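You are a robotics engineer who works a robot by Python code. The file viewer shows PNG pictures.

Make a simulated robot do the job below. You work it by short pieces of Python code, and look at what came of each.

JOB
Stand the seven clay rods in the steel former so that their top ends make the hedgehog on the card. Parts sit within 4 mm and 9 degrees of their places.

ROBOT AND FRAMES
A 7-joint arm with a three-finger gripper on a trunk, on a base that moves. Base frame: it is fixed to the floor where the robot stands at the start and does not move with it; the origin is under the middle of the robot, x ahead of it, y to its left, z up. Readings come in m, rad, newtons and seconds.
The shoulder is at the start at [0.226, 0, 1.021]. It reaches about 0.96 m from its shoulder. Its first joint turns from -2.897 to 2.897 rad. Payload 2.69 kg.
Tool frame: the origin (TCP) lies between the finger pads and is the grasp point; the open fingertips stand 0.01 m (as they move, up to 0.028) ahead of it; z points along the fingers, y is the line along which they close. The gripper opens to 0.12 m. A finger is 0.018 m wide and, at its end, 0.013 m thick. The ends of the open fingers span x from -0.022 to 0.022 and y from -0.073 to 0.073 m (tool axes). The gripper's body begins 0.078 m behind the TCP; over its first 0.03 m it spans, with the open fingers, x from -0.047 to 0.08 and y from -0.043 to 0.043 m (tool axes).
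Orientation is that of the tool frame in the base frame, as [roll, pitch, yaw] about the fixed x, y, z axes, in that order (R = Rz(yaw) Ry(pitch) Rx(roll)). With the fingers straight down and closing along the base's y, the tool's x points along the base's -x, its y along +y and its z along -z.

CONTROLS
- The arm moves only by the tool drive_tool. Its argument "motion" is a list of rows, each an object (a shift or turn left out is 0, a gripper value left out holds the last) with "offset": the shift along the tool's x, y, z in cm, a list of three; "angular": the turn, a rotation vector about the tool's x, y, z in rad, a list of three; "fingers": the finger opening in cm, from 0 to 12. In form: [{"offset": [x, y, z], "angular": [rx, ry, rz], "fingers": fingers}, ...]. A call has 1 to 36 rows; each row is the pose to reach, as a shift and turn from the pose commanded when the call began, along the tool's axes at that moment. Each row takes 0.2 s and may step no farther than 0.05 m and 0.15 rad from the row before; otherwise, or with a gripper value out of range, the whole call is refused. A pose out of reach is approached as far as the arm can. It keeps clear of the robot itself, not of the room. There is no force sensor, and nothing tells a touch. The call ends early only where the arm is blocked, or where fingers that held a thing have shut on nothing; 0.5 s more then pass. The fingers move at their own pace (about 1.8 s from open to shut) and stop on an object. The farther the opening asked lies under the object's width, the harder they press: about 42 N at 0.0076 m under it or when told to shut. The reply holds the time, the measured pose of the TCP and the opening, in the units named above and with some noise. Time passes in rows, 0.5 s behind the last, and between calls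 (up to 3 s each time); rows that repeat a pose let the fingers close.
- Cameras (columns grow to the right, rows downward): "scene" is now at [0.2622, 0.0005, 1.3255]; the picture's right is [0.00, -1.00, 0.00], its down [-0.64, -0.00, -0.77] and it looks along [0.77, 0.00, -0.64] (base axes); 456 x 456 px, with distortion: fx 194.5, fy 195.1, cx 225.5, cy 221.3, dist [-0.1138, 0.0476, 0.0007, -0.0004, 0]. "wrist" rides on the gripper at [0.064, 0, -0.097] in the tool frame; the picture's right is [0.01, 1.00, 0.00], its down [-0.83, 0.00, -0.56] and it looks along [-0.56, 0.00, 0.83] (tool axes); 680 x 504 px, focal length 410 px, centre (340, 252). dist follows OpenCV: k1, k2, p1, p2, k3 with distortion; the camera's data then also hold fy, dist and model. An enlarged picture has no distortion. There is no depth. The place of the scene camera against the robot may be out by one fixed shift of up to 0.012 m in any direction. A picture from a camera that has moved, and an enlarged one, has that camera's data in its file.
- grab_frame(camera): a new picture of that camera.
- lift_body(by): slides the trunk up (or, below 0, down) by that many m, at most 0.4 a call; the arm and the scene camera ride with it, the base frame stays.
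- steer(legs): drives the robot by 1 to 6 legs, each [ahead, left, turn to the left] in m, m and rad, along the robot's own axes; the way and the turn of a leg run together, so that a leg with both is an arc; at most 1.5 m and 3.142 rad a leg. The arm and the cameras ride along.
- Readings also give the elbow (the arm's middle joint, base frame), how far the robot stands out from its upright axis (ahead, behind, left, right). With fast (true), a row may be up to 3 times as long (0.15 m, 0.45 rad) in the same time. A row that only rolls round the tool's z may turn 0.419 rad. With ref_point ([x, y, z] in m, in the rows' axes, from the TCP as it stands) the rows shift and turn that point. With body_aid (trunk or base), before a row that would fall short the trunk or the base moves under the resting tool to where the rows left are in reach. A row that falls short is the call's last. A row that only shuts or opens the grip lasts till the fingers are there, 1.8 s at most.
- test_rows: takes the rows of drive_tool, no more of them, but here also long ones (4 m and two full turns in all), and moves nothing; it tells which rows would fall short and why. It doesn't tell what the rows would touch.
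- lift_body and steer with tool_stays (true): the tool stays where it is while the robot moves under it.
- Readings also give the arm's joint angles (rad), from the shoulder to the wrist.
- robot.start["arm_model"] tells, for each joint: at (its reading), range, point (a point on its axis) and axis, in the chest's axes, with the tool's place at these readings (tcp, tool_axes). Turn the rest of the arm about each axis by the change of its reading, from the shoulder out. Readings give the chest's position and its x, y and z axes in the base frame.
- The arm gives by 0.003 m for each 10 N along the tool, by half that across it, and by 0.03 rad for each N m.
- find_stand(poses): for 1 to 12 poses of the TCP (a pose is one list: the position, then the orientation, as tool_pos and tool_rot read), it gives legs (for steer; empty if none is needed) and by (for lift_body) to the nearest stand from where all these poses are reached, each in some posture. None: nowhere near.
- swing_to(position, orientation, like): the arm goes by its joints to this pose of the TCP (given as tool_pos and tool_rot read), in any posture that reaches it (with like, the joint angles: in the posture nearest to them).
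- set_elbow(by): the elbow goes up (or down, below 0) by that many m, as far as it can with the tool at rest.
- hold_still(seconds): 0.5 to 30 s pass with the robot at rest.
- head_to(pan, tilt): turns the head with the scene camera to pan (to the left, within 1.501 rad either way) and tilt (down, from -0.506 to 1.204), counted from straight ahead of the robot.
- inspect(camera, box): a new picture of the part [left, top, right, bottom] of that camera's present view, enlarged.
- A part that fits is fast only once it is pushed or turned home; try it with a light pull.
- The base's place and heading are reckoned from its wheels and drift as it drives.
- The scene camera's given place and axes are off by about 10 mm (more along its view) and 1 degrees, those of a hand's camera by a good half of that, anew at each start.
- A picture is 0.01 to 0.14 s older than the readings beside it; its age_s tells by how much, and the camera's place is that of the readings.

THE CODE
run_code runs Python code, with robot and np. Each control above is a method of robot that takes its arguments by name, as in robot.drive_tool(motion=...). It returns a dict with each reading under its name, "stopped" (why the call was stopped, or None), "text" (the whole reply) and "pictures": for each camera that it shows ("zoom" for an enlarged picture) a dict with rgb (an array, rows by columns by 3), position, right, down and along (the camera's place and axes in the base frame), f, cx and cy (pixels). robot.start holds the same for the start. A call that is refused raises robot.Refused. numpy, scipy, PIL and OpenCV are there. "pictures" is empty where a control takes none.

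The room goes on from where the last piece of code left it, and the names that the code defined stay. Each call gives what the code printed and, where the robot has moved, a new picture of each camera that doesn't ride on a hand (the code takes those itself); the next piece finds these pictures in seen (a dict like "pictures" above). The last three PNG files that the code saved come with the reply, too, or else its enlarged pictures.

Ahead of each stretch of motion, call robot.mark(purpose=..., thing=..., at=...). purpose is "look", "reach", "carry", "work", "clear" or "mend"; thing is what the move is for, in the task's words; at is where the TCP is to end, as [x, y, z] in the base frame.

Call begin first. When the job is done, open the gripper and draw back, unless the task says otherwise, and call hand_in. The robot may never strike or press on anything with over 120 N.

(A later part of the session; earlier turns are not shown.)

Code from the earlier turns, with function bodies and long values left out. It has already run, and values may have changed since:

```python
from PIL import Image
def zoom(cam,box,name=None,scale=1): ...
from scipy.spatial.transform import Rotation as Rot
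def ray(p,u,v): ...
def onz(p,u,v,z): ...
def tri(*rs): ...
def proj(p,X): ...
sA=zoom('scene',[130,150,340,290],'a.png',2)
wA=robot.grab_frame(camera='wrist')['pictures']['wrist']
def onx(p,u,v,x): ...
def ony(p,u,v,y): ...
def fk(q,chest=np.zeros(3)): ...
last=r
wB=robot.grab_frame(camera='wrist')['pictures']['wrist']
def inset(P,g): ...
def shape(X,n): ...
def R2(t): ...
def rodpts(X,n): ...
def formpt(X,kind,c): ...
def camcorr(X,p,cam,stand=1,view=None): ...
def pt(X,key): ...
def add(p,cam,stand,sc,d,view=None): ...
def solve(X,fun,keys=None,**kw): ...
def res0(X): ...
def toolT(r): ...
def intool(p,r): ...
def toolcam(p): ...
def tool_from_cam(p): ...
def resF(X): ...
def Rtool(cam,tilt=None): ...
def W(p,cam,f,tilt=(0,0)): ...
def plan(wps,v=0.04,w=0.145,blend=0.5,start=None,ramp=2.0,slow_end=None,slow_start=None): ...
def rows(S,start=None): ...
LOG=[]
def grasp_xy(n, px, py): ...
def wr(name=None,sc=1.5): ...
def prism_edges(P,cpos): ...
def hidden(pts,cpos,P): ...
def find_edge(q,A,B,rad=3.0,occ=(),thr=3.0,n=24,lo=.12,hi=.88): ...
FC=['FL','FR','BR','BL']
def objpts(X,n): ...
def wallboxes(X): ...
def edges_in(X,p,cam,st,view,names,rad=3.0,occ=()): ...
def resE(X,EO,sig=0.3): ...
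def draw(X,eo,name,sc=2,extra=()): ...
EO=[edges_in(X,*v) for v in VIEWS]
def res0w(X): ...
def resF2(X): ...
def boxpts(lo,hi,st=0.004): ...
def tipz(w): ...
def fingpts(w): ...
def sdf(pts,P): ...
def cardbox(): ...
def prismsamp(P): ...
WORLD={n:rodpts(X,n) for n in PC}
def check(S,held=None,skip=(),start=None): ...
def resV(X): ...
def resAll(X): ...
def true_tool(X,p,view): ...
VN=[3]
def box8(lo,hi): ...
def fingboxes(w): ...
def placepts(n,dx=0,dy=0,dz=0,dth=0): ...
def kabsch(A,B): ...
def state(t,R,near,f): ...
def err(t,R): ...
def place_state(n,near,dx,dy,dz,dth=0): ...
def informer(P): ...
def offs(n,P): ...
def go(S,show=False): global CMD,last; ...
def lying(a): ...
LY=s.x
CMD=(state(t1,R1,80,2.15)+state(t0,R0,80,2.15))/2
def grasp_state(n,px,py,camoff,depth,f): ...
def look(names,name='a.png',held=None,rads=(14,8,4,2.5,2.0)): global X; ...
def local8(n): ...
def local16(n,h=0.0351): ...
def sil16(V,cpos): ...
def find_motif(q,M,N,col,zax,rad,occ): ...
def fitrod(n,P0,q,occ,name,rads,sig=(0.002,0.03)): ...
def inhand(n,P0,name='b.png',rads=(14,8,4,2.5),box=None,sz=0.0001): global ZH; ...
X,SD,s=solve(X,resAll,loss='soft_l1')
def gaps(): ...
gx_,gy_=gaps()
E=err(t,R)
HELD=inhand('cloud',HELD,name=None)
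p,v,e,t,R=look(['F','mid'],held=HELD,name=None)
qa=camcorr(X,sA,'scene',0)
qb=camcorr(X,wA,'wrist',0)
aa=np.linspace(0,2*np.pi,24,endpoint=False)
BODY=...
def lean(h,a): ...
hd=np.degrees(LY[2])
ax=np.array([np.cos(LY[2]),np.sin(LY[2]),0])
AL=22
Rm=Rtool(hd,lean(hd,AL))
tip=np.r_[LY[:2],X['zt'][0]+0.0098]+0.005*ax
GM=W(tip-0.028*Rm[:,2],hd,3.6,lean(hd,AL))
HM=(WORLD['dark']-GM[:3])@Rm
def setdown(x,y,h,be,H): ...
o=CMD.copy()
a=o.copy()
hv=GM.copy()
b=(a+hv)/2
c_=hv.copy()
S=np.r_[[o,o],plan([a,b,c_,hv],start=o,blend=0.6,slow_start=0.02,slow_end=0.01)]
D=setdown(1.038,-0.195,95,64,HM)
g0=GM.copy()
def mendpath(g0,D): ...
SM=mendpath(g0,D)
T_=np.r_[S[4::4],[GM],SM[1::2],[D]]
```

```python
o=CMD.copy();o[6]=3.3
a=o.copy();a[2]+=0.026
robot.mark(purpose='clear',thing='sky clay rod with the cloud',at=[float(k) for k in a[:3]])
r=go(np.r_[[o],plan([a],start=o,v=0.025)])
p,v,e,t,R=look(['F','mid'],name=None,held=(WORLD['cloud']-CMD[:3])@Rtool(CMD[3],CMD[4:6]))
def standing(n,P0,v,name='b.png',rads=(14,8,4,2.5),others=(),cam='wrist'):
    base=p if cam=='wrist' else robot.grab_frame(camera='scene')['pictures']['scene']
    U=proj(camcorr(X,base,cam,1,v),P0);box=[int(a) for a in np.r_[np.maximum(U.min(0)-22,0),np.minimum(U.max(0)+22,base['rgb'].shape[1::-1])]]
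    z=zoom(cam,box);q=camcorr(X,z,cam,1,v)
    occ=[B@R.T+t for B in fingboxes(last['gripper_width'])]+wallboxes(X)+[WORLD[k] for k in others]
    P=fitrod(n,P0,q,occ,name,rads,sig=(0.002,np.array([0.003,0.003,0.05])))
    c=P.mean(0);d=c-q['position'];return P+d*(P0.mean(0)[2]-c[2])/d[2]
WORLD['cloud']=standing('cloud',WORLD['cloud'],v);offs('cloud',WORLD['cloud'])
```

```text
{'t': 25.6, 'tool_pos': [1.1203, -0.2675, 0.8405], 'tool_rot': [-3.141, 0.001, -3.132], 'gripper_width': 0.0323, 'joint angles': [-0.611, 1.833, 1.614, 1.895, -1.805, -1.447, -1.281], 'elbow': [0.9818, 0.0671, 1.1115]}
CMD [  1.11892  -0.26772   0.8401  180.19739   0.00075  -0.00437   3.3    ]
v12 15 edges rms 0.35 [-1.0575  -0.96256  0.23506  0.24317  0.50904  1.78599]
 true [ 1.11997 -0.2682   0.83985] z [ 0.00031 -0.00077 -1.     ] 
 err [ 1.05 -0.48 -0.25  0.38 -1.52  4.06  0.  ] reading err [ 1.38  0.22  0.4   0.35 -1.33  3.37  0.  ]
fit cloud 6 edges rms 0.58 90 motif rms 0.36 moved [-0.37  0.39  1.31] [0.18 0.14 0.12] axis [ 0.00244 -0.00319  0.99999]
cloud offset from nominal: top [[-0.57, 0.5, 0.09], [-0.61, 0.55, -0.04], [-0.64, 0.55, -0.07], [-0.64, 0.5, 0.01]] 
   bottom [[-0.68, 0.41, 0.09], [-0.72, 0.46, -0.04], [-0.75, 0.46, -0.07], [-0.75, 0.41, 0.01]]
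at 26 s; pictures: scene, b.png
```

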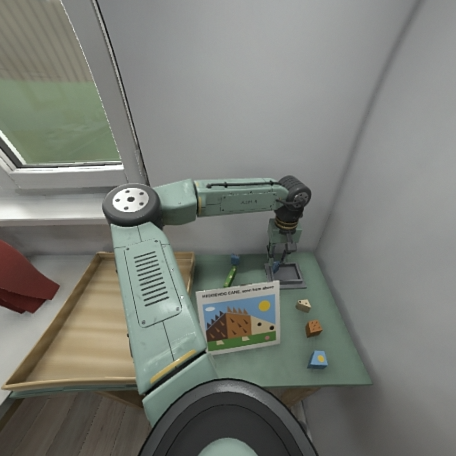

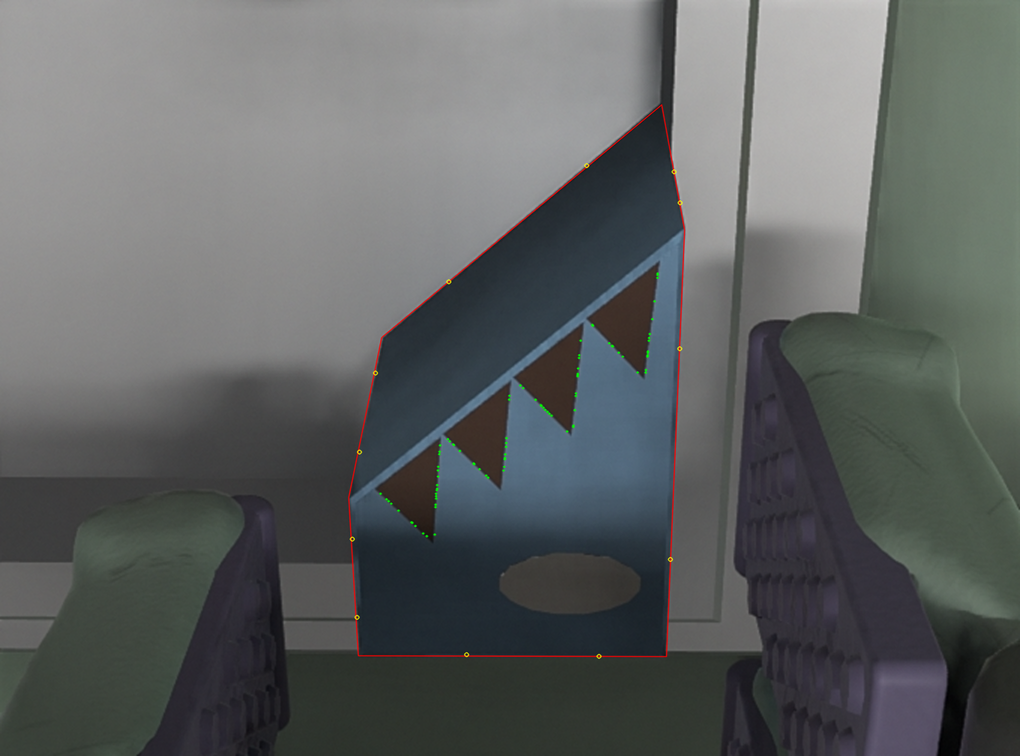

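```python
NV={k:(a/84,b/64) for k,(a,b) in dict(a=(0,0),b=(84,0),c=(84,14),d=(0,14),e=(25,14),f=(54,14),g=(0,29),h=(25,50),i=(54,41),j=(84,23),k=(0,64),l=(25,64),m=(54,64),n=(84,64)).items()}
X['dim']=np.array([0.084,0.064,0.0003,0.035])
def resAll(X): return np.r_[res0w(X),resF(X),resF2(X),resV(X),resE(X,EO),(X['dim'][:2]-[0.084,0.064])/0.00002]
EO.append(e)
X,SD,s=solve(X,resAll,loss='soft_l1')
for k in ('wrist','zt','dim','fdim','former'): print(k,X[k],SD[k])
t,R=true_tool(X,p,v)
WORLD['cloud']=standing('cloud',placepts('cloud',-.5,.5),v,name=None);offs('cloud',WORLD['cloud']);print(gaps())
GM[2]+=X['zt'][0]-WORLD['table'][:,2].max()
E=np.array([0.001,-0.0003,0,0.3,0,0,0])
hv=GM-E;hv[2]+=0.036;hv[1]-=0.004
a=CMD.copy();a[2]+=0.008;a[3]-=5;a[1]+=0.005
b=(a+hv)/2;b[2]=0.858;b[0]+=0.012
c_=hv.copy();c_[2]+=0.014
S=plan([a,b,c_,hv],blend=0.6,slow_end=0.01);check(S)
robot.mark(purpose='mend',thing='dark brown clay rod',at=[float(k) for k in GM[:3]])
r=go(S)
p,v,e,t,R=look(['F','head','orange'],held=(WORLD['cloud']-CMD[:3])@Rtool(CMD[3],CMD[4:6]))
P=standing('dark',lying(LY),v);print((P-lying(LY))*1000)
```

```text
wrist [ 0.00236 -0.00178 -0.00114 -0.01031  0.00012  0.00045] [0.00012 0.00056 0.00093 0.00044 0.00077 0.00089]
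zt [0.75945] [0.00111]
dim [0.084   0.06399 0.00026 0.03482] [0.00002 0.00002 0.00001 0.00005]
fdim [0.08455 0.06462 0.0059  0.01936 0.00716 0.02503] [0.00013 0.0001  0.00016 0.00018 0.00013 0.00011]
former [ 1.09781 -0.29836 -1.55951] [0.00035 0.00037 0.00137]
fit cloud 6 edges rms 0.55 90 motif rms 0.35 moved [-0.59  0.11  1.14] [0.12 0.27 0.06] axis [ 0.00474 -0.00214  0.99999]
cloud offset from nominal: top [[-0.53, 0.46, 0.13], [-0.56, 0.49, -0.02], [-0.57, 0.49, -0.08], [-0.57, 0.46, -0.03]] 
   bottom [[-0.61, 0.3, 0.13], [-0.63, 0.32, -0.02], [-0.65, 0.32, -0.08], [-0.65, 0.29, -0.03]]
[0.53533 0.57615]
{'hand-green': (np.float64(16.8), 14), 'hand-dark': (np.float64(5.4), 13), 'hand-cloud': (np.float64(10.6), 0), 'hand-card': (np.float64(26.4), 13), 'hand-former': (np.float64(27.7), 0)}
{'t': 29.0, 'tool_pos': [1.0465, -0.1538, 0.8313], 'tool_rot': [3.138, 0.383, 1.636], 'gripper_width': 0.0323, 'joint angles': [-1.232, 1.47, 1.433, 2.272, -1.751, -1.396, 0.464], 'elbow': [0.8297, 0.2235, 0.9894]}
CMD [ 1.0455  -0.15337  0.83121 93.71723 -0.38303 -0.0269   3.3    ]
v13 12 edges rms 0.20 [0.10269 0.04804 0.10354 0.33321 0.58271 3.297  ]
 true [ 1.04588 -0.15387  0.83156] z [ 0.0273  -0.37208 -0.9278 ] 
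 err [ 0.38 -0.5   0.35  0.18  1.72 -1.07  0.  ] reading err [ 1.   -0.43  0.09  0.06  1.08 -1.73  0.  ]
fit dark 6 edges rms 0.63 90 motif rms 0.47 moved [-0.72  0.79 -0.53] [-0.02  0.01  0.39] axis [-0.07677  0.99705 -0.00038]
[[-0.87206  1.31498 -0.00927]
 [-0.85997  1.15079 -0.00411]
 [-0.85362  1.16484 -0.00412]
 [-0.86942  1.32082 -0.00927]
 [-0.63845  1.33218  0.00412]
 [-0.62636  1.16798  0.00928]
 [-0.62001  1.18204  0.00927]
 [-0.63581  1.33802  0.00412]]
at 29 s; pictures: scene, a.png, b.png
```

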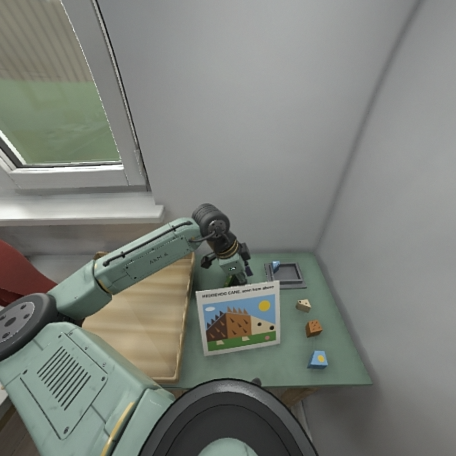

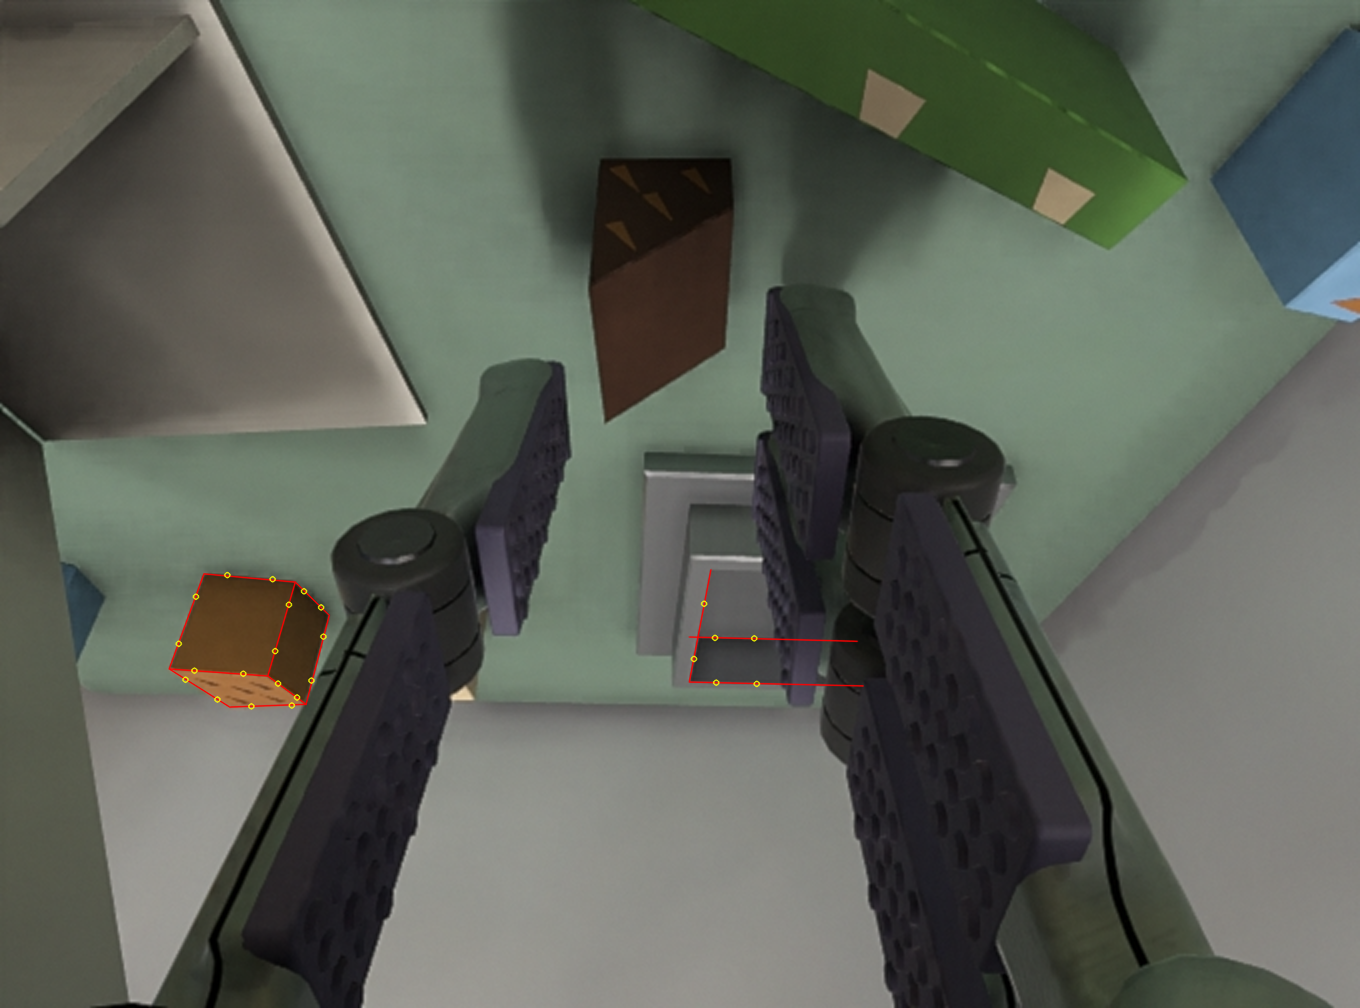

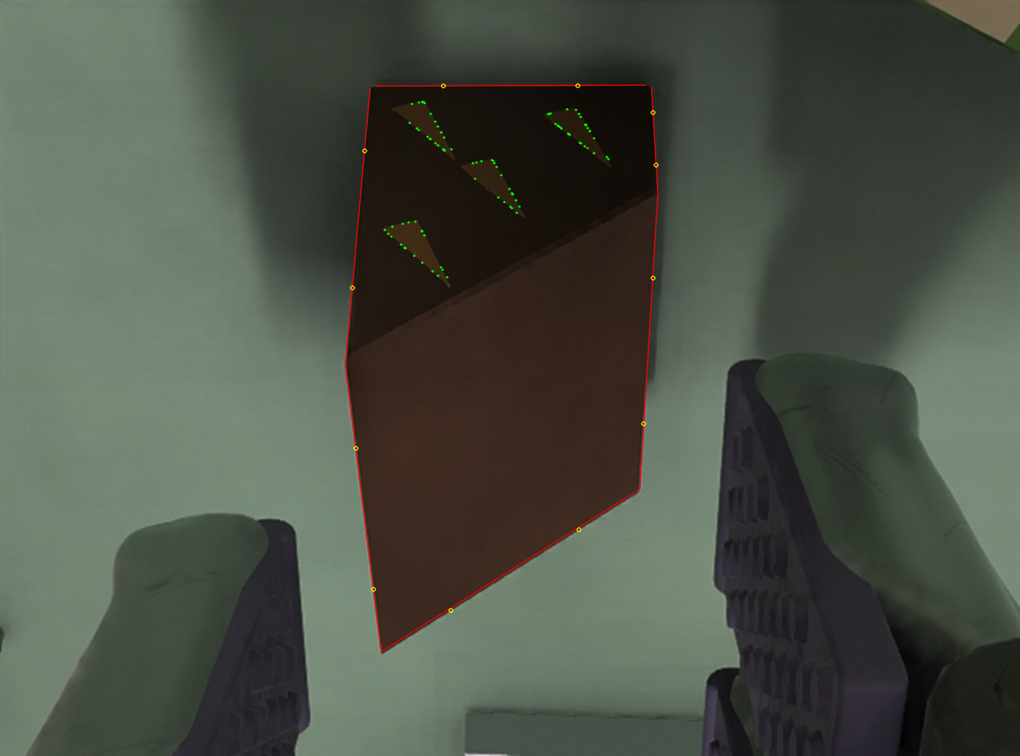

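```python
p,v,e,t,R=look(['F','orange','green','mid'],name=None,held=(WORLD['cloud']-CMD[:3])@Rtool(CMD[3],CMD[4:6]))
EO.append(e)
X,SD,s=solve(X,resAll,loss='soft_l1')
for k in ('wrist','zt','dim','fdim','former',v): print(k,X[k],SD[k])
t,R=true_tool(X,p,v);E=err(t,R);print(E)
P=standing('dark',lying(LY),v,name=None);axv=P[:4].mean(0)-P[4:].mean(0);LY=np.r_[P.mean(0)[:2],np.arctan2(axv[1],axv[0])];print(LY)
WORLD['dark']=lying(LY);WORLD['table']=box8([0.797,-0.44,0.7],[1.203,0.4,X['zt'][0]])
def armsim(S,q=None):
    q=np.array(last['joint angles'] if q is None else q,float);ch=np.array(last['chest position']);Rc=Rot.from_rotvec([0,0,-0.0084]).as_matrix();out=[]
    def f(q):
        a,b,J=fk(q);return Rc@a+ch,Rc@b,J@Rc.T+ch
    for s_ in S:
        Rg=Rtool(s_[3],s_[4:6])
        for it in range(12):
            a,b,J=f(q);er=np.r_[s_[:3]-a,Rot.from_matrix(Rg@b.T).as_rotvec()]
            if np.abs(er).max()<2e-4:break
            Jc=np.zeros((6,7))
            for i in range(7):
                q2=q.copy();q2[i]+=1e-5;a2,b2,_=f(q2);Jc[:,i]=np.r_[a2-a,Rot.from_matrix(b2@b.T).as_rotvec()]/1e-5
            dq=np.linalg.pinv(Jc)@er;q=q+dq*min(1,0.1/np.abs(dq).max())
        fore=np.r_[np.linspace(J[1],J[3],12),np.linspace(J[3],J[4],5),np.linspace(J[4],J[5],12)]
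        cd=np.linalg.norm(fore[:,None]-prismsamp(cardbox())[None],axis=2).min()
        out.append(np.r_[q,J[3],cd,fore[:,2].min()])
    return np.array(out)
print(np.round(armsim(S,LOG[-2][1]['joint angles'])[-1],3),last['joint angles'])
hd=np.degrees(LY[2]);ax=np.array([np.cos(LY[2]),np.sin(LY[2]),0]);Rm=Rtool(hd,lean(hd,AL))
tip=np.r_[LY[:2],X['zt'][0]+0.0098]+0.005*ax
GM=W(tip-0.028*Rm[:,2],hd,3.3,lean(hd,AL));HM=(WORLD['dark']-GM[:3])@Rm
a=GM.copy();a[2]+=0.012
check(plan([a,GM],v=0.014,blend=0.3))
D=setdown(1.038,-0.195,95,64,HM);g0=GM.copy();g0[6]=2.46
print(np.round(armsim(np.r_[[GM],mendpath(g0,D),[D]])[::2],2))
```

```text
v14 20 edges rms 0.21 [0.66979 0.15179 0.25029 0.71112 1.23204 1.94375]
 true [ 1.04627 -0.15375  0.83167] z [ 0.02619 -0.37177 -0.92795] 
 err [ 0.78 -0.38  0.46  0.11  2.06  0.06  0.  ] reading err [ 1.   -0.43  0.09  0.06  1.08 -1.73  0.  ]
wrist [ 0.00239 -0.00178 -0.00118 -0.01027 -0.00011  0.00054] [0.00011 0.0005  0.00076 0.00043 0.00077 0.00086]
zt [0.75943] [0.00093]
dim [0.084   0.06399 0.00026 0.03483] [0.00002 0.00002 0.00001 0.00005]
fdim [0.08456 0.06462 0.0059  0.01937 0.00715 0.02503] [0.00013 0.0001  0.00016 0.00018 0.00012 0.0001 ]
former [ 1.09775 -0.29844 -1.55977] [0.00034 0.00036 0.00134]
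v14 [0.00061 0.00007 0.00025 0.00077 0.00123 0.00192] [0.00036 0.0004  0.0003  0.00086 0.00107 0.00085]
[ 0.00071 -0.00046  0.00045  0.11176  0.00212  0.00007  0.     ]
fit dark 6 edges rms 0.63 90 motif rms 0.46 moved [-0.44  0.88 -0.42] [-0.03  0.04  0.29] axis [-0.07513  0.99717 -0.00041]
[ 1.04712 -0.16387  1.64599]
[-1.234  1.474  1.438  2.276 -1.751 -1.389  0.462  0.831  0.224  0.991  0.133  0.991] [-1.232, 1.47, 1.433, 2.272, -1.751, -1.396, 0.464]
{'hand-green': (np.float64(3.8), 4), 'hand-dark': (np.float64(4.2), 2), 'hand-table': (np.float64(1.7), 4), 'hand-card': (np.float64(26.2), 0)}
[[-1.26  1.42  1.52  2.28 -1.67 -1.36  0.48  0.82  0.23  0.97  0.11  0.97]
 [-1.23  1.45  1.47  2.28 -1.71 -1.38  0.45  0.83  0.22  0.98  0.12  0.98]
 [-1.21  1.48  1.41  2.27 -1.78 -1.38  0.3   0.84  0.22  0.99  0.14  0.99]
 [-1.22  1.47  1.41  2.25 -1.81 -1.33  0.07  0.83  0.22  0.99  0.14  0.99]
 [-1.24  1.46  1.42  2.22 -1.84 -1.28 -0.17  0.83  0.22  0.98  0.14  0.98]
 [-1.25  1.45  1.43  2.2  -1.87 -1.23 -0.41  0.83  0.23  0.98  0.14  0.98]
 [-1.26  1.44  1.44  2.18 -1.91 -1.18 -0.64  0.82  0.23  0.98  0.14  0.98]
 [-1.27  1.43  1.46  2.16 -1.95 -1.13 -0.87  0.82  0.23  0.98  0.14  0.98]
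 [-1.32  1.42  1.49  2.18 -2.   -1.07 -1.09  0.8   0.23  0.97  0.13  0.97]
 [-1.37  1.42  1.53  2.2  -2.05 -1.02 -1.3   0.78  0.24  0.97  0.13  0.97]
 [-1.42  1.41  1.58  2.21 -2.11 -0.97 -1.5   0.77  0.24  0.96  0.12  0.96]
 [-1.47  1.41  1.62  2.23 -2.18 -0.92 -1.69  0.75  0.25  0.96  0.11  0.96]
 [-1.51  1.41  1.67  2.24 -2.26 -0.88 -1.86  0.73  0.25  0.96  0.11  0.96]
 [-1.54  1.4   1.73  2.23 -2.31 -0.86 -1.96  0.72  0.25  0.95  0.1   0.94]
 [-1.55  1.37  1.79  2.21 -2.28 -0.85 -1.93  0.72  0.25  0.94  0.1   0.91]
 [-1.55  1.35  1.82  2.2  -2.26 -0.84 -1.91  0.72  0.25  0.93  0.1   0.9 ]]
at 29 s; pictures: 101_zoom.png
```

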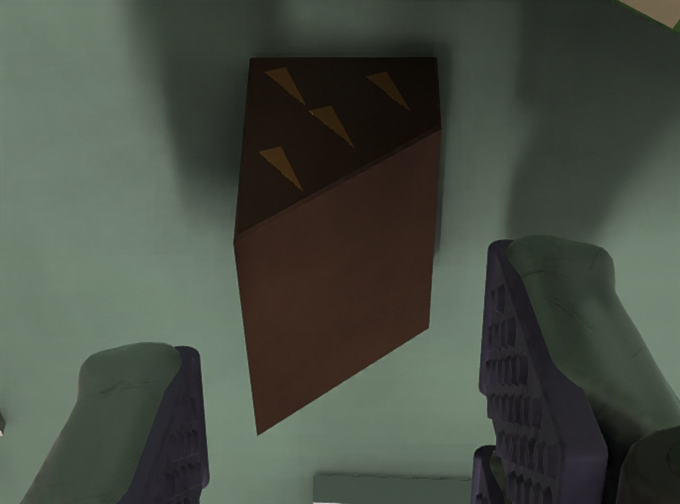

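```python
G=GM-E*[1,1,1,1,0,0,0]
a=G.copy();a[2]+=0.012;a[1]-=0.001
S=plan([a,G],v=0.014,blend=0.3,slow_end=0.008);c=G.copy();c[6]=1.6
r=go(np.r_[S,[c,c]])
p,v,e,t,R=look(['F','orange','green'],name='a.png',held=(WORLD['cloud']-CMD[:3])@Rtool(CMD[3],CMD[4:6]))
HELD=inhand('dark',(WORLD['dark']-t)@R)
```

```text
{'t': 31.5, 'tool_pos': [1.0451, -0.1484, 0.7944], 'tool_rot': [3.139, 0.383, 1.646], 'gripper_width': 0.0245, 'joint angles': [-1.264, 1.426, 1.527, 2.278, -1.665, -1.356, 0.49], 'elbow': [0.8207, 0.2241, 0.9705]}
CMD [ 1.04525 -0.14797  0.79474 94.19673 -0.38289 -0.02885  1.6    ]
v15 21 edges rms 0.28 [ 0.99892 -0.5317   0.66019 -0.95156  0.57674  0.33352]
 true [ 1.04517 -0.14777  0.79419] z [ 0.02793 -0.37275 -0.92751] 
 err [-0.07  0.2  -0.55  0.1   0.86  0.22  0.  ] reading err [-0.15 -0.43 -0.34  0.14  1.17 -2.58  0.  ]
fit dark 5 edges rms 0.46 90 motif rms 0.48 moved [-0.05 -0.8   0.58] [ 0.02 -0.24 -0.14] axis [ 0.92905 -0.00232 -0.36995]
[[14.41, 12.14, 31.88], [14.35, -12.34, 31.88], [1.34, -12.3, -0.8], [9.0, 12.15, 18.3], [-17.94, 12.22, 44.76], [-18.01, -12.26, 44.76], [-31.02, -12.22, 12.08], [-23.35, 12.23, 31.19]]
at 32 s; pictures: scene, a.png, b.png
```

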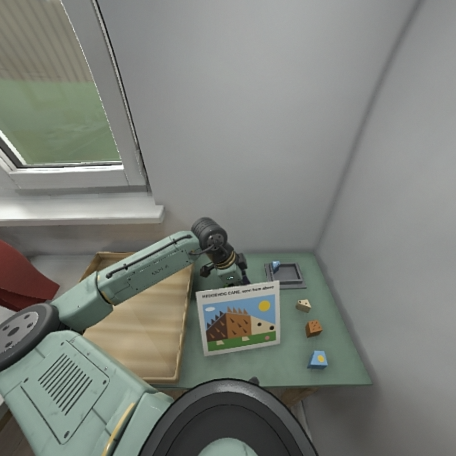

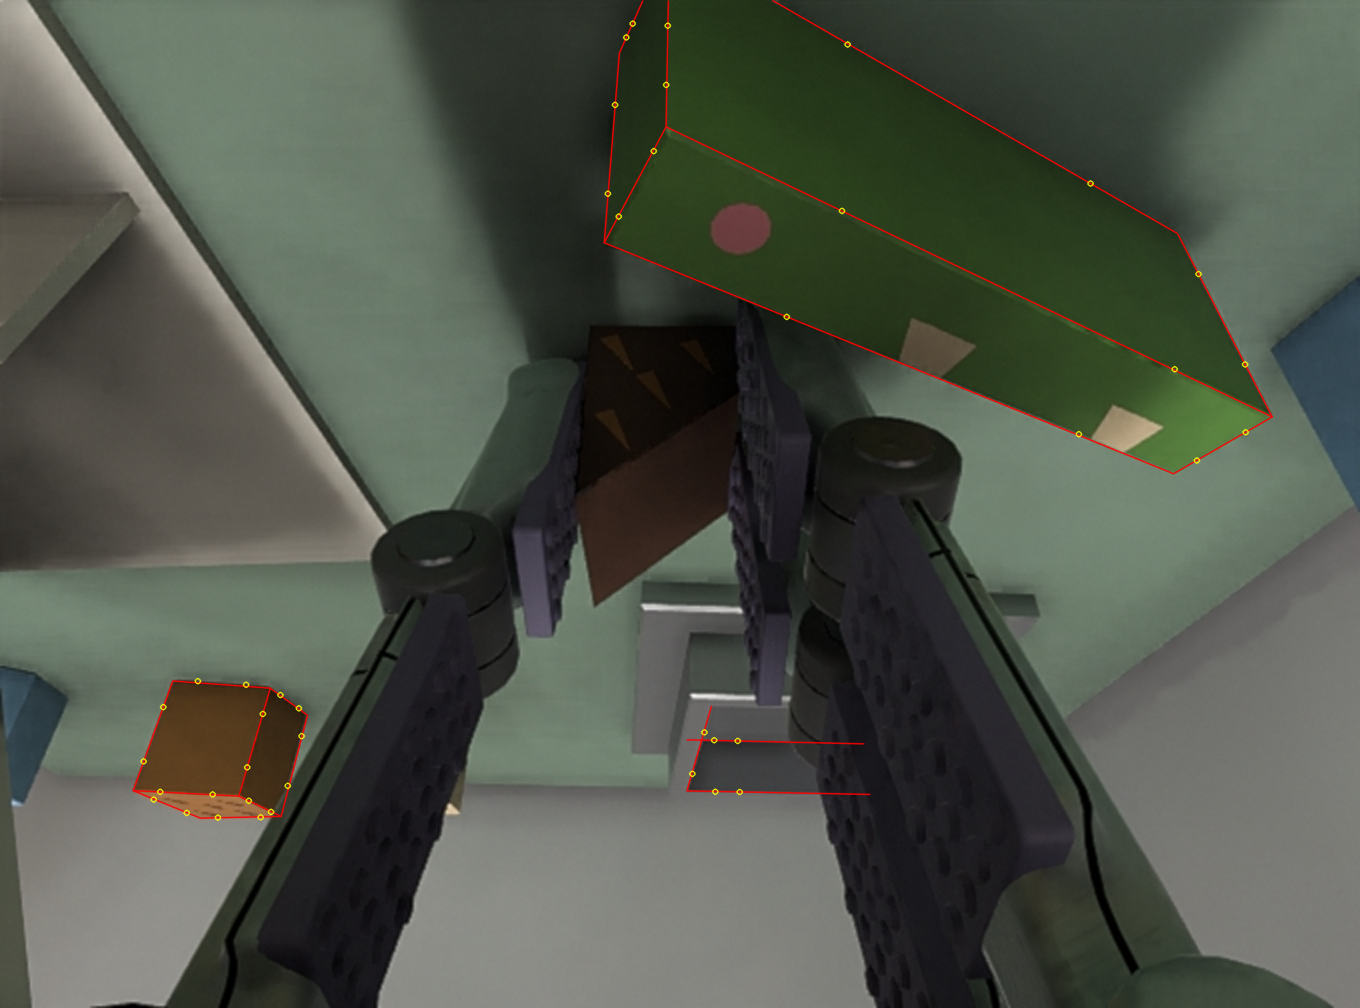

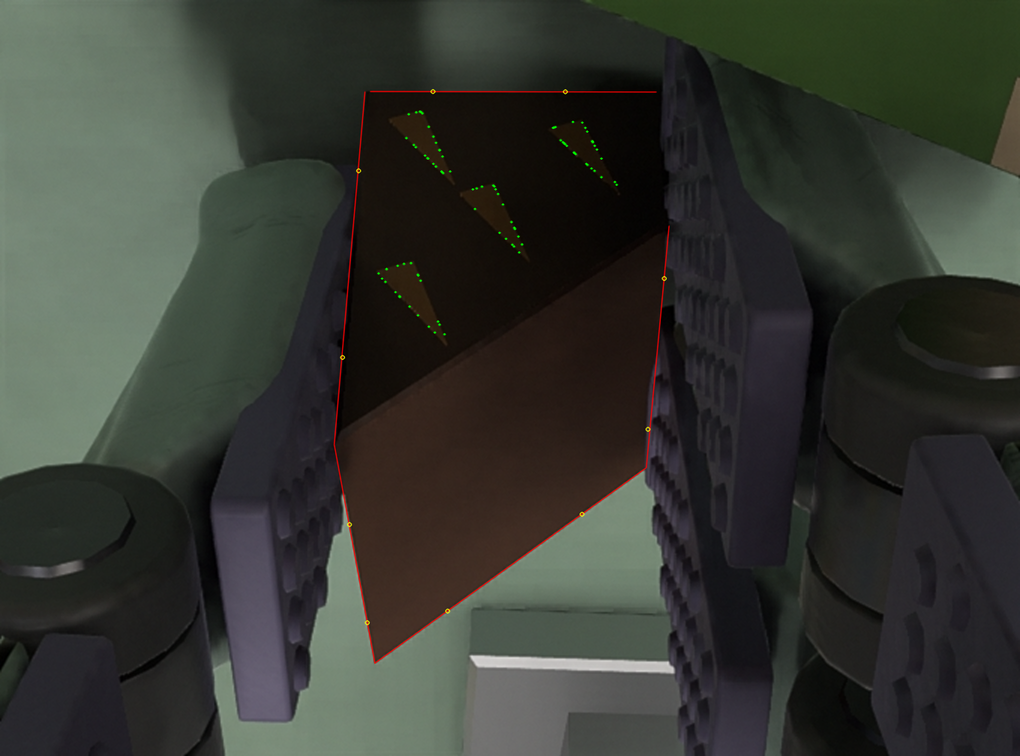

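```python
EO.append(e)
D=setdown(1.038,-0.195,95,64,HELD)
robot.mark(purpose='mend',thing='dark brown clay rod',at=[float(k) for k in D[:3]])
a=CMD.copy();a[2]+=0.007;a[1]-=0.002
r=go(plan([a],v=0.008))
H2=inhand('dark',HELD,name=None);print(np.abs(H2-HELD).max()*1000)
g0=CMD.copy();g0[6]=2.46
def mendpath(g0,D):
    a=g0.copy();a[2]+=0.043;a[1]-=0.013
    m=(g0+D)/2;m[:3]=[1.088,-0.185,0.86]
    c_=D.copy();c_[2]+=0.05;d_=D.copy();d_[2]+=0.007
    return plan([a,m,c_,d_],start=g0,blend=0.8,slow_start=0.025,slow_end=0.015)
SM=mendpath(g0,D);check(SM,H2,skip=['dark'],start=g0);SM[:,6]=1.6
print(len(SM),robot.test_rows(motion=rows(SM))['text'])
Rs=[Rtool(s_[3],s_[4:6]) for s_ in SM];print(max(np.linalg.norm(Rot.from_matrix(a.T@b).as_rotvec()) for a,b in zip(Rs,Rs[1:])))
```

```text
{'t': 32.3, 'tool_pos': [1.0465, -0.15, 0.8012], 'tool_rot': [3.139, 0.383, 1.645], 'gripper_width': 0.0245, 'joint angles': [-1.255, 1.435, 1.51, 2.279, -1.679, -1.363, 0.478], 'elbow': [0.8227, 0.2251, 0.9735]}
CMD [ 1.04525 -0.14997  0.80174 94.19673 -0.38289 -0.02885  1.6    ]
fit dark 5 edges rms 0.57 90 motif rms 0.48 moved [-0.37  0.    0.64] [-0.04 -0.02  0.  ] axis [ 0.92919 -0.00254 -0.36959]
[[14.41, 12.15, 31.88], [14.35, -12.32, 31.89], [1.35, -12.31, -0.79], [9.01, 12.16, 18.3], [-17.95, 12.24, 44.75], [-18.01, -12.24, 44.76], [-31.01, -12.22, 12.08], [-23.35, 12.25, 31.17]]
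0.02665266817384465
{'hand-green': (np.float64(8.4), 0), 'hand-tray': (np.float64(29.2), 29), 'hand-foot': (np.float64(26.4), 29), 'hand-table': (np.float64(8.1), 0), 'hand-card': (np.float64(16.9), 16), 'hand-former': (np.float64(27.2), 25), 'rod-table': (np.float64(7.0), 29), 'rod-former': (np.float64(19.3), 29)}
30 would fall short: row 27, 28, 29, 30 (row 27: joint 7 at its end (1 is at the shoulder); short by 0.001 m and 0.855 rad; another posture of the arm reaches the last pose; with body_aid the robot looks for a place from which the rows are in reach)
0.13974603978142255
at 32 s; pictures: scene, 107_zoom.png
```

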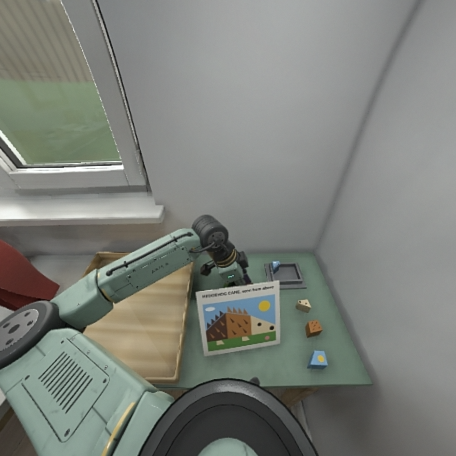

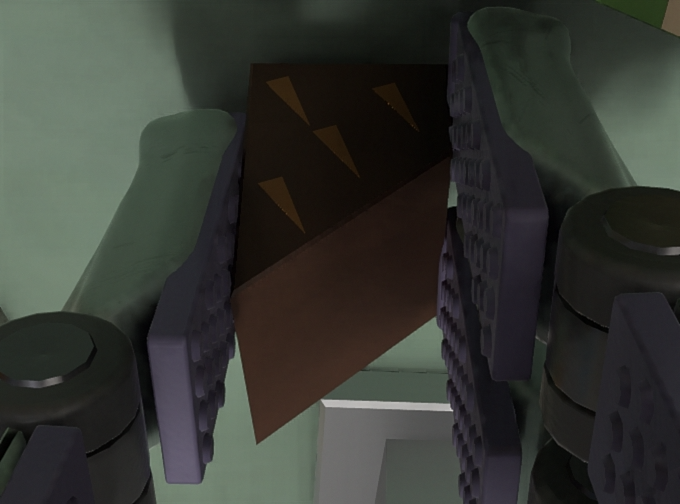

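```python
print([np.round(o['angular'],2).tolist() for o in rows(SM)[23:]])
def rows(S,start=None):
    c=CMD if start is None else start
    R0=Rtool(c[3],c[4:6]);o=[];prev=np.zeros(3)
    for s_ in S:
        rv=Rot.from_matrix(R0.T@Rtool(s_[3],s_[4:6])).as_rotvec();n=np.linalg.norm(rv)
        if n>1e-6:
            alt=rv*(1-2*np.pi/n)
            if np.linalg.norm(alt-prev)<np.linalg.norm(rv-prev):rv=alt
        prev=rv
        o.append(dict(offset=[float(a) for a in R0.T@(s_[:3]-c[:3])*100],angular=[float(a) for a in rv],fingers=round(float(s_[6]),3)))
    return o
print(robot.test_rows(motion=rows(SM))['text'])
```

```text
[[0.95, -0.14, -2.73], [1.03, -0.09, -2.83], [1.1, -0.04, -2.91], [-1.12, 0.02, 2.93], [-1.12, 0.01, 2.92], [-1.12, 0.01, 2.92], [-1.12, 0.01, 2.92]]
every row is in reach
at 32 s; pictures: scene
```

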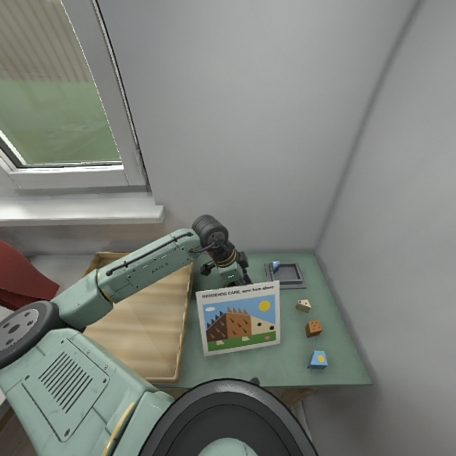

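```python
r=go(SM)
HELD=inhand('dark',H2,name=None)
p,v,e,t,R=look(['F','head'],name='a.png',held=HELD)
print((HELD@R.T+t)-[0,0,X['zt'][0]])
zoom('scene',[150,200,310,330],'b.png',2)
```

```text
{'t': 38.6, 'tool_pos': [1.0383, -0.1693, 0.8031], 'tool_rot': [-3.135, -1.115, -1.485], 'gripper_width': 0.0245, 'joint angles': [-1.539, 1.381, 1.81, 2.204, -2.288, -0.833, -1.909], 'elbow': [0.7238, 0.2455, 0.9436]}
CMD [  1.03581  -0.16993   0.80223 275.       -1.11276  -0.09735   1.6    ]
fit dark 4 edges rms 0.69 90 motif rms 0.31 moved [-0.41 -0.    0.66] [-0.13 -0.22 -0.  ] axis [ 0.9306  -0.0034  -0.36603]
[[14.36, 12.17, 31.93], [14.3, -12.31, 32.0], [1.43, -12.36, -0.73], [9.01, 12.15, 18.33], [-18.04, 12.29, 44.68], [-18.11, -12.19, 44.75], [-30.98, -12.25, 12.01], [-23.39, 12.27, 31.08]]
v16 10 edges rms 0.97 [  2.65841  -3.16049  31.41174 101.65566  -0.66595   3.50937]
 true [ 1.03934 -0.162    0.82858] z [ 0.08537 -0.84496 -0.52798] 
 err [  3.53   7.93  26.35  -0.13 103.32  -4.63   0.  ] reading err [ 2.49  0.63  0.87  0.15  2.58 -6.35  0.  ]
[[ 1.03048 -0.19767  0.06433]
 [ 1.05486 -0.19544  0.06457]
 [ 1.05164 -0.16099  0.07092]
 [ 1.02914 -0.18336  0.06697]
 [ 1.03024 -0.19138  0.03008]
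 [ 1.05461 -0.18914  0.03032]
 [ 1.0514  -0.1547   0.03667]
 [ 1.0289  -0.17707  0.03272]]
at 39 s; pictures: scene, a.png, b.png
```

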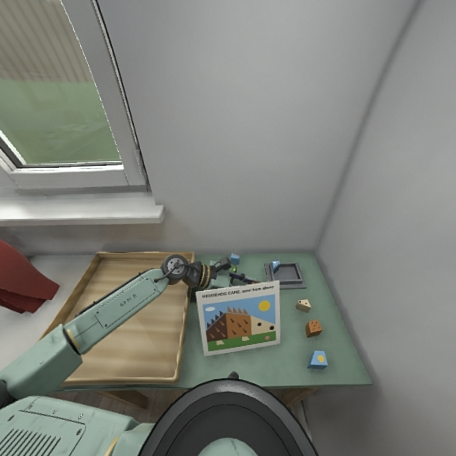

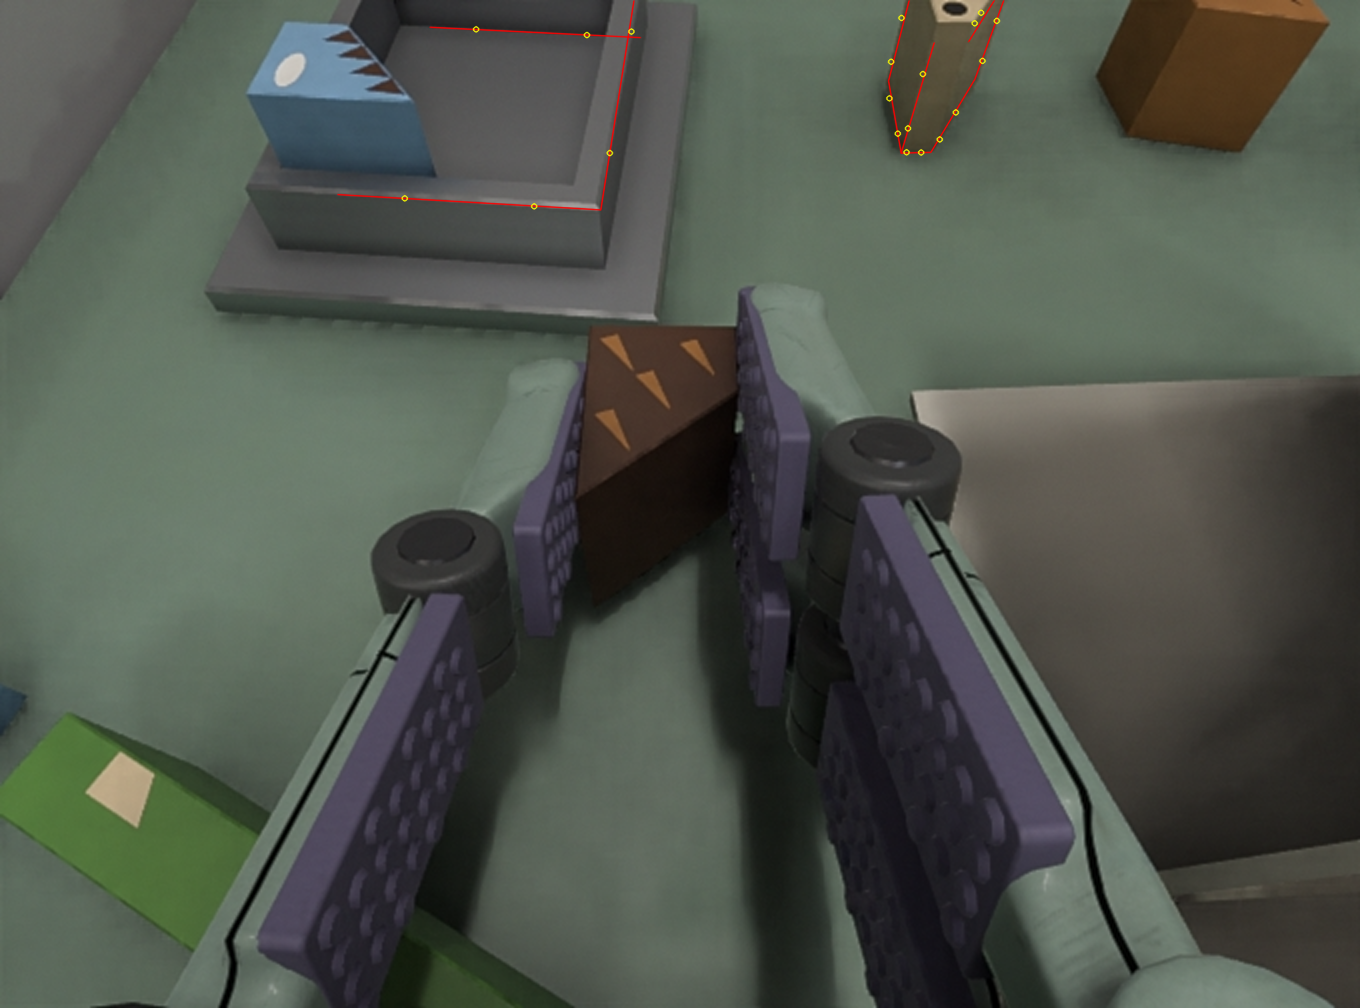

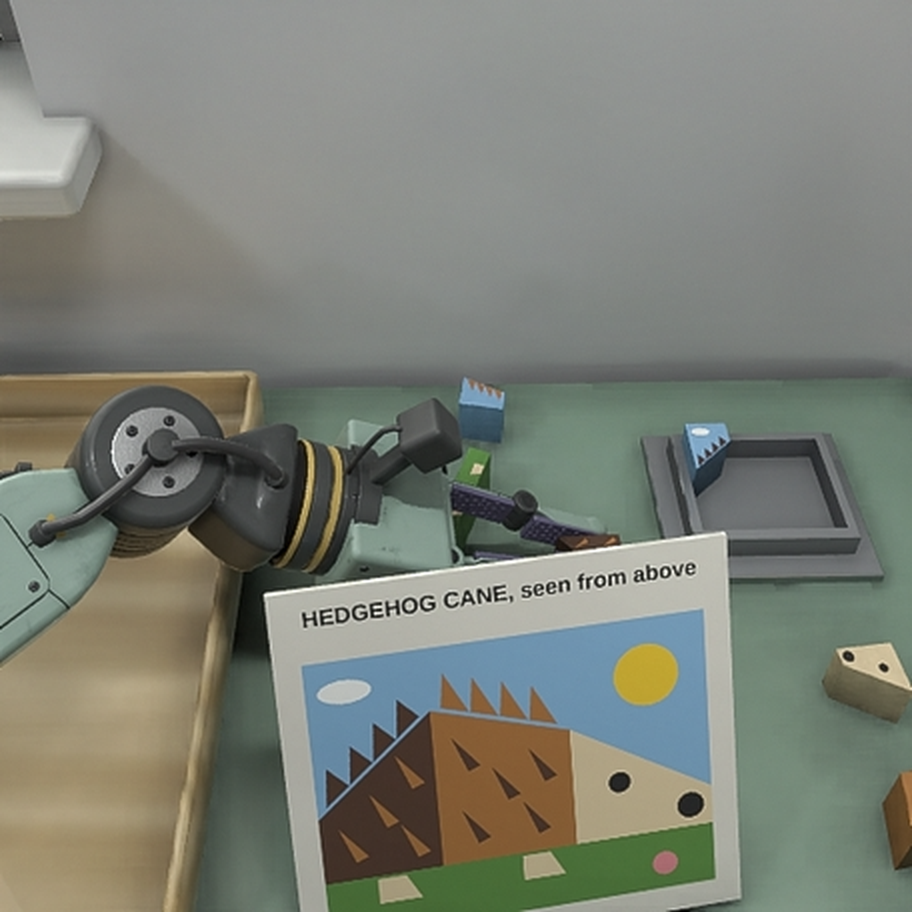

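```python
del X[v]
PLACED=['cloud']
def rob(r): return np.sign(r)*np.sqrt(np.log1p(r*r))
def look(names,name='a.png',held=None,rads=(7,4,2.5,2.0),extra=()):
    global X
    p=robot.grab_frame(camera='wrist')['pictures']['wrist']
    VN[0]+=1;v='v%d'%VN[0];X[v]=np.array([0.0,-0.0005,0.0003,0,0,0.003])
    for rad in rads:
        t,R=true_tool(X,p,v);occ=[P@R.T+t for P in fingboxes(last['gripper_width'])]+[cardbox()]+[WORLD[k] for k in PLACED]+list(extra)
        if held is not None:occ.append(held@R.T+t)
        e=edges_in(X,p,'wrist',1,v,names,rad,occ);c=max(0.4,rad/3 if rad>3 else 0)
        X,_,s=solve(X,lambda X:np.r_[X[v][:3]/0.0015,(X[v][3:]-[0,0,0.003])/0.002,rob(resE(X,[e],c))*c/0.35],keys=[v])
    t,R=true_tool(X,p,v)
    print(v,len(e[4]),'edges rms %.2f'%np.sqrt(np.mean(resE(X,[e],1)**2)),X[v]*1000)
    print(' true',t,'z',R[:,2],'\n err',np.round(err(t,R)*[1000,1000,1000,1,1000,1000,1],2),'reading err',np.round(err(*toolT(last))*[1000,1000,1000,1,1000,1000,1],2))
    if name:draw(X,e,name);im=Image.open(name);im.resize((1020,756),Image.LANCZOS).save(name)
    return p,v,e,t,R
p,v,e,t,R=look(['F','head','orange','green'],name='a.png',held=HELD)
print((HELD@R.T+t)-[0,0,X['zt'][0]])
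st=state(t,R,275,2.45);s2=st.copy();s2[2]-=(HELD@R.T+t)[:,2].min()-X['zt'][0];check([s2],HELD,skip=['dark'],start=st)
```

```text
v17 20 edges rms 0.25 [ 0.40475 -0.62687  0.31765  2.06081  1.62984  2.01077]
 true [ 1.03678 -0.16975  0.80279] z [ 0.08307 -0.8934  -0.44153] 
 err [ 0.98  0.18  0.56  0.18  4.04 -5.74  0.  ] reading err [ 2.49  0.63  0.87  0.15  2.58 -6.35  0.  ]
[[ 1.02787 -0.20571  0.04212]
 [ 1.05225 -0.2035   0.04209]
 [ 1.04909 -0.16859  0.04499]
 [ 1.02655 -0.1912   0.04333]
 [ 1.02756 -0.20285  0.00742]
 [ 1.05194 -0.20064  0.00738]
 [ 1.04878 -0.16573  0.01028]
 [ 1.02624 -0.18835  0.00862]]
{'hand-green': (np.float64(8.9), 0), 'hand-tray': (np.float64(23.0), 0), 'hand-foot': (np.float64(27.3), 0), 'hand-table': (np.float64(3.8), 0), 'hand-card': (np.float64(23.1), 0), 'rod-table': (np.float64(0.0), 0), 'rod-former': (np.float64(19.2), 0)}
at 39 s; pictures: a.png
```

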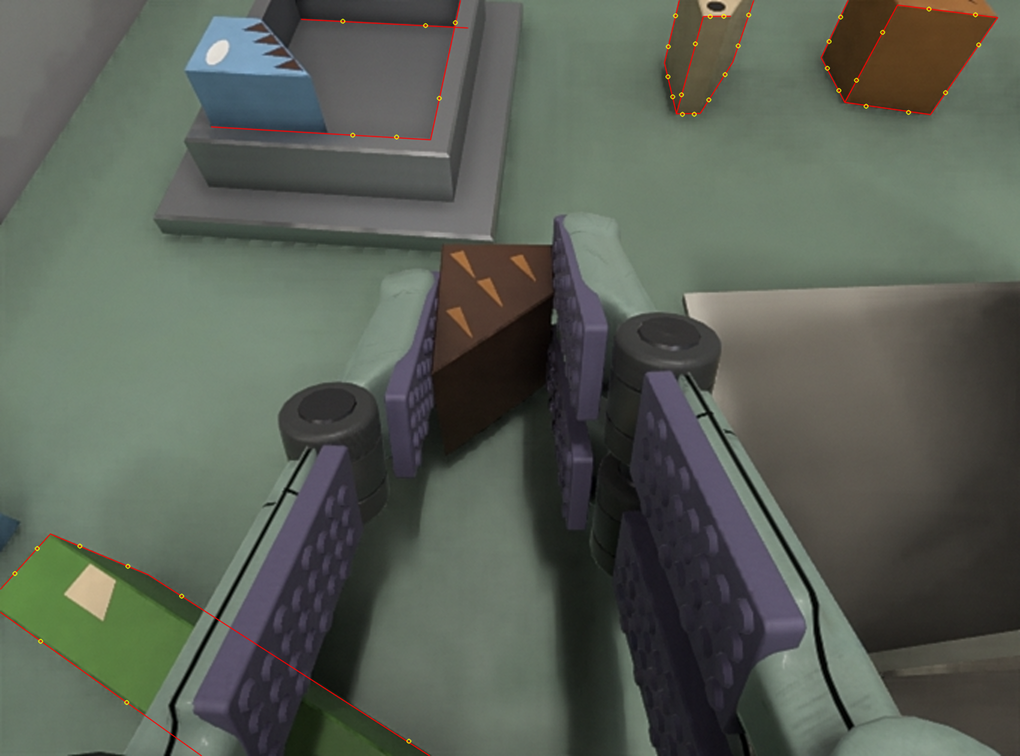

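```python
EO.append(e);E=err(t,R)
D=setdown(1.039,-0.195,95.2,66,HELD)-E;D[6]=1.6
o=D.copy();o[6]=3.6
r=go(np.r_[plan([D],v=0.004),[o]])
p,v,e,t,R=look(['F','head','orange','green'],name='a.png',held=HELD)
Pw=HELD@R.T+t;tt,Rr=kabsch(local8('dark'),Pw);th=np.arctan2(Rr[1,0],Rr[0,0])
def upright(n,xy,th,z):
    L=local8(n);return np.c_[L[:,:2]@R2(th).T+xy,L[:,2]+z+X['dim'][3]/2]
P0=upright('dark',Pw[4:,:2].mean(0),th,X['zt'][0])
P=standing('dark',P0,v);print(P)
```

```text
{'t': 40.1, 'tool_pos': [1.036, -0.1685, 0.7934], 'tool_rot': [3.138, -1.157, -1.478], 'gripper_width': 0.0356, 'joint angles': [-1.557, 1.328, 1.833, 2.18, -2.297, -0.85, -1.862], 'elbow': [0.7196, 0.2473, 0.9251]}
CMD [  1.03571  -0.16971   0.79361 275.01698  -1.15122  -0.09866   3.6    ]
v18 18 edges rms 0.40 [-0.33572  1.63018  0.11755  2.38733  1.29192  2.02308]
 true [ 1.03637 -0.16909  0.79311] z [ 0.08374 -0.91164 -0.40236] 
 err [ 0.66  0.62 -0.5   0.37 -0.63 -7.14  0.  ] reading err [ 0.29  1.21 -0.21  0.17 -1.22 -4.03  0.  ]
fit dark 6 edges rms 0.64 90 motif rms 0.34 moved [ 0.23 -0.79  0.66] [ 0.13  0.02 -0.01] axis [ 0.00027 -0.00227  1.     ]
[[ 1.02746 -0.20508  0.79422]
 [ 1.05184 -0.20286  0.79422]
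 [ 1.04865 -0.16783  0.7943 ]
 [ 1.02613 -0.19053  0.79426]
 [ 1.02745 -0.205    0.7594 ]
 [ 1.05183 -0.20278  0.7594 ]
 [ 1.04864 -0.16776  0.75948]
 [ 1.02612 -0.19045  0.75943]]
at 40 s; pictures: scene, a.png, b.png
```

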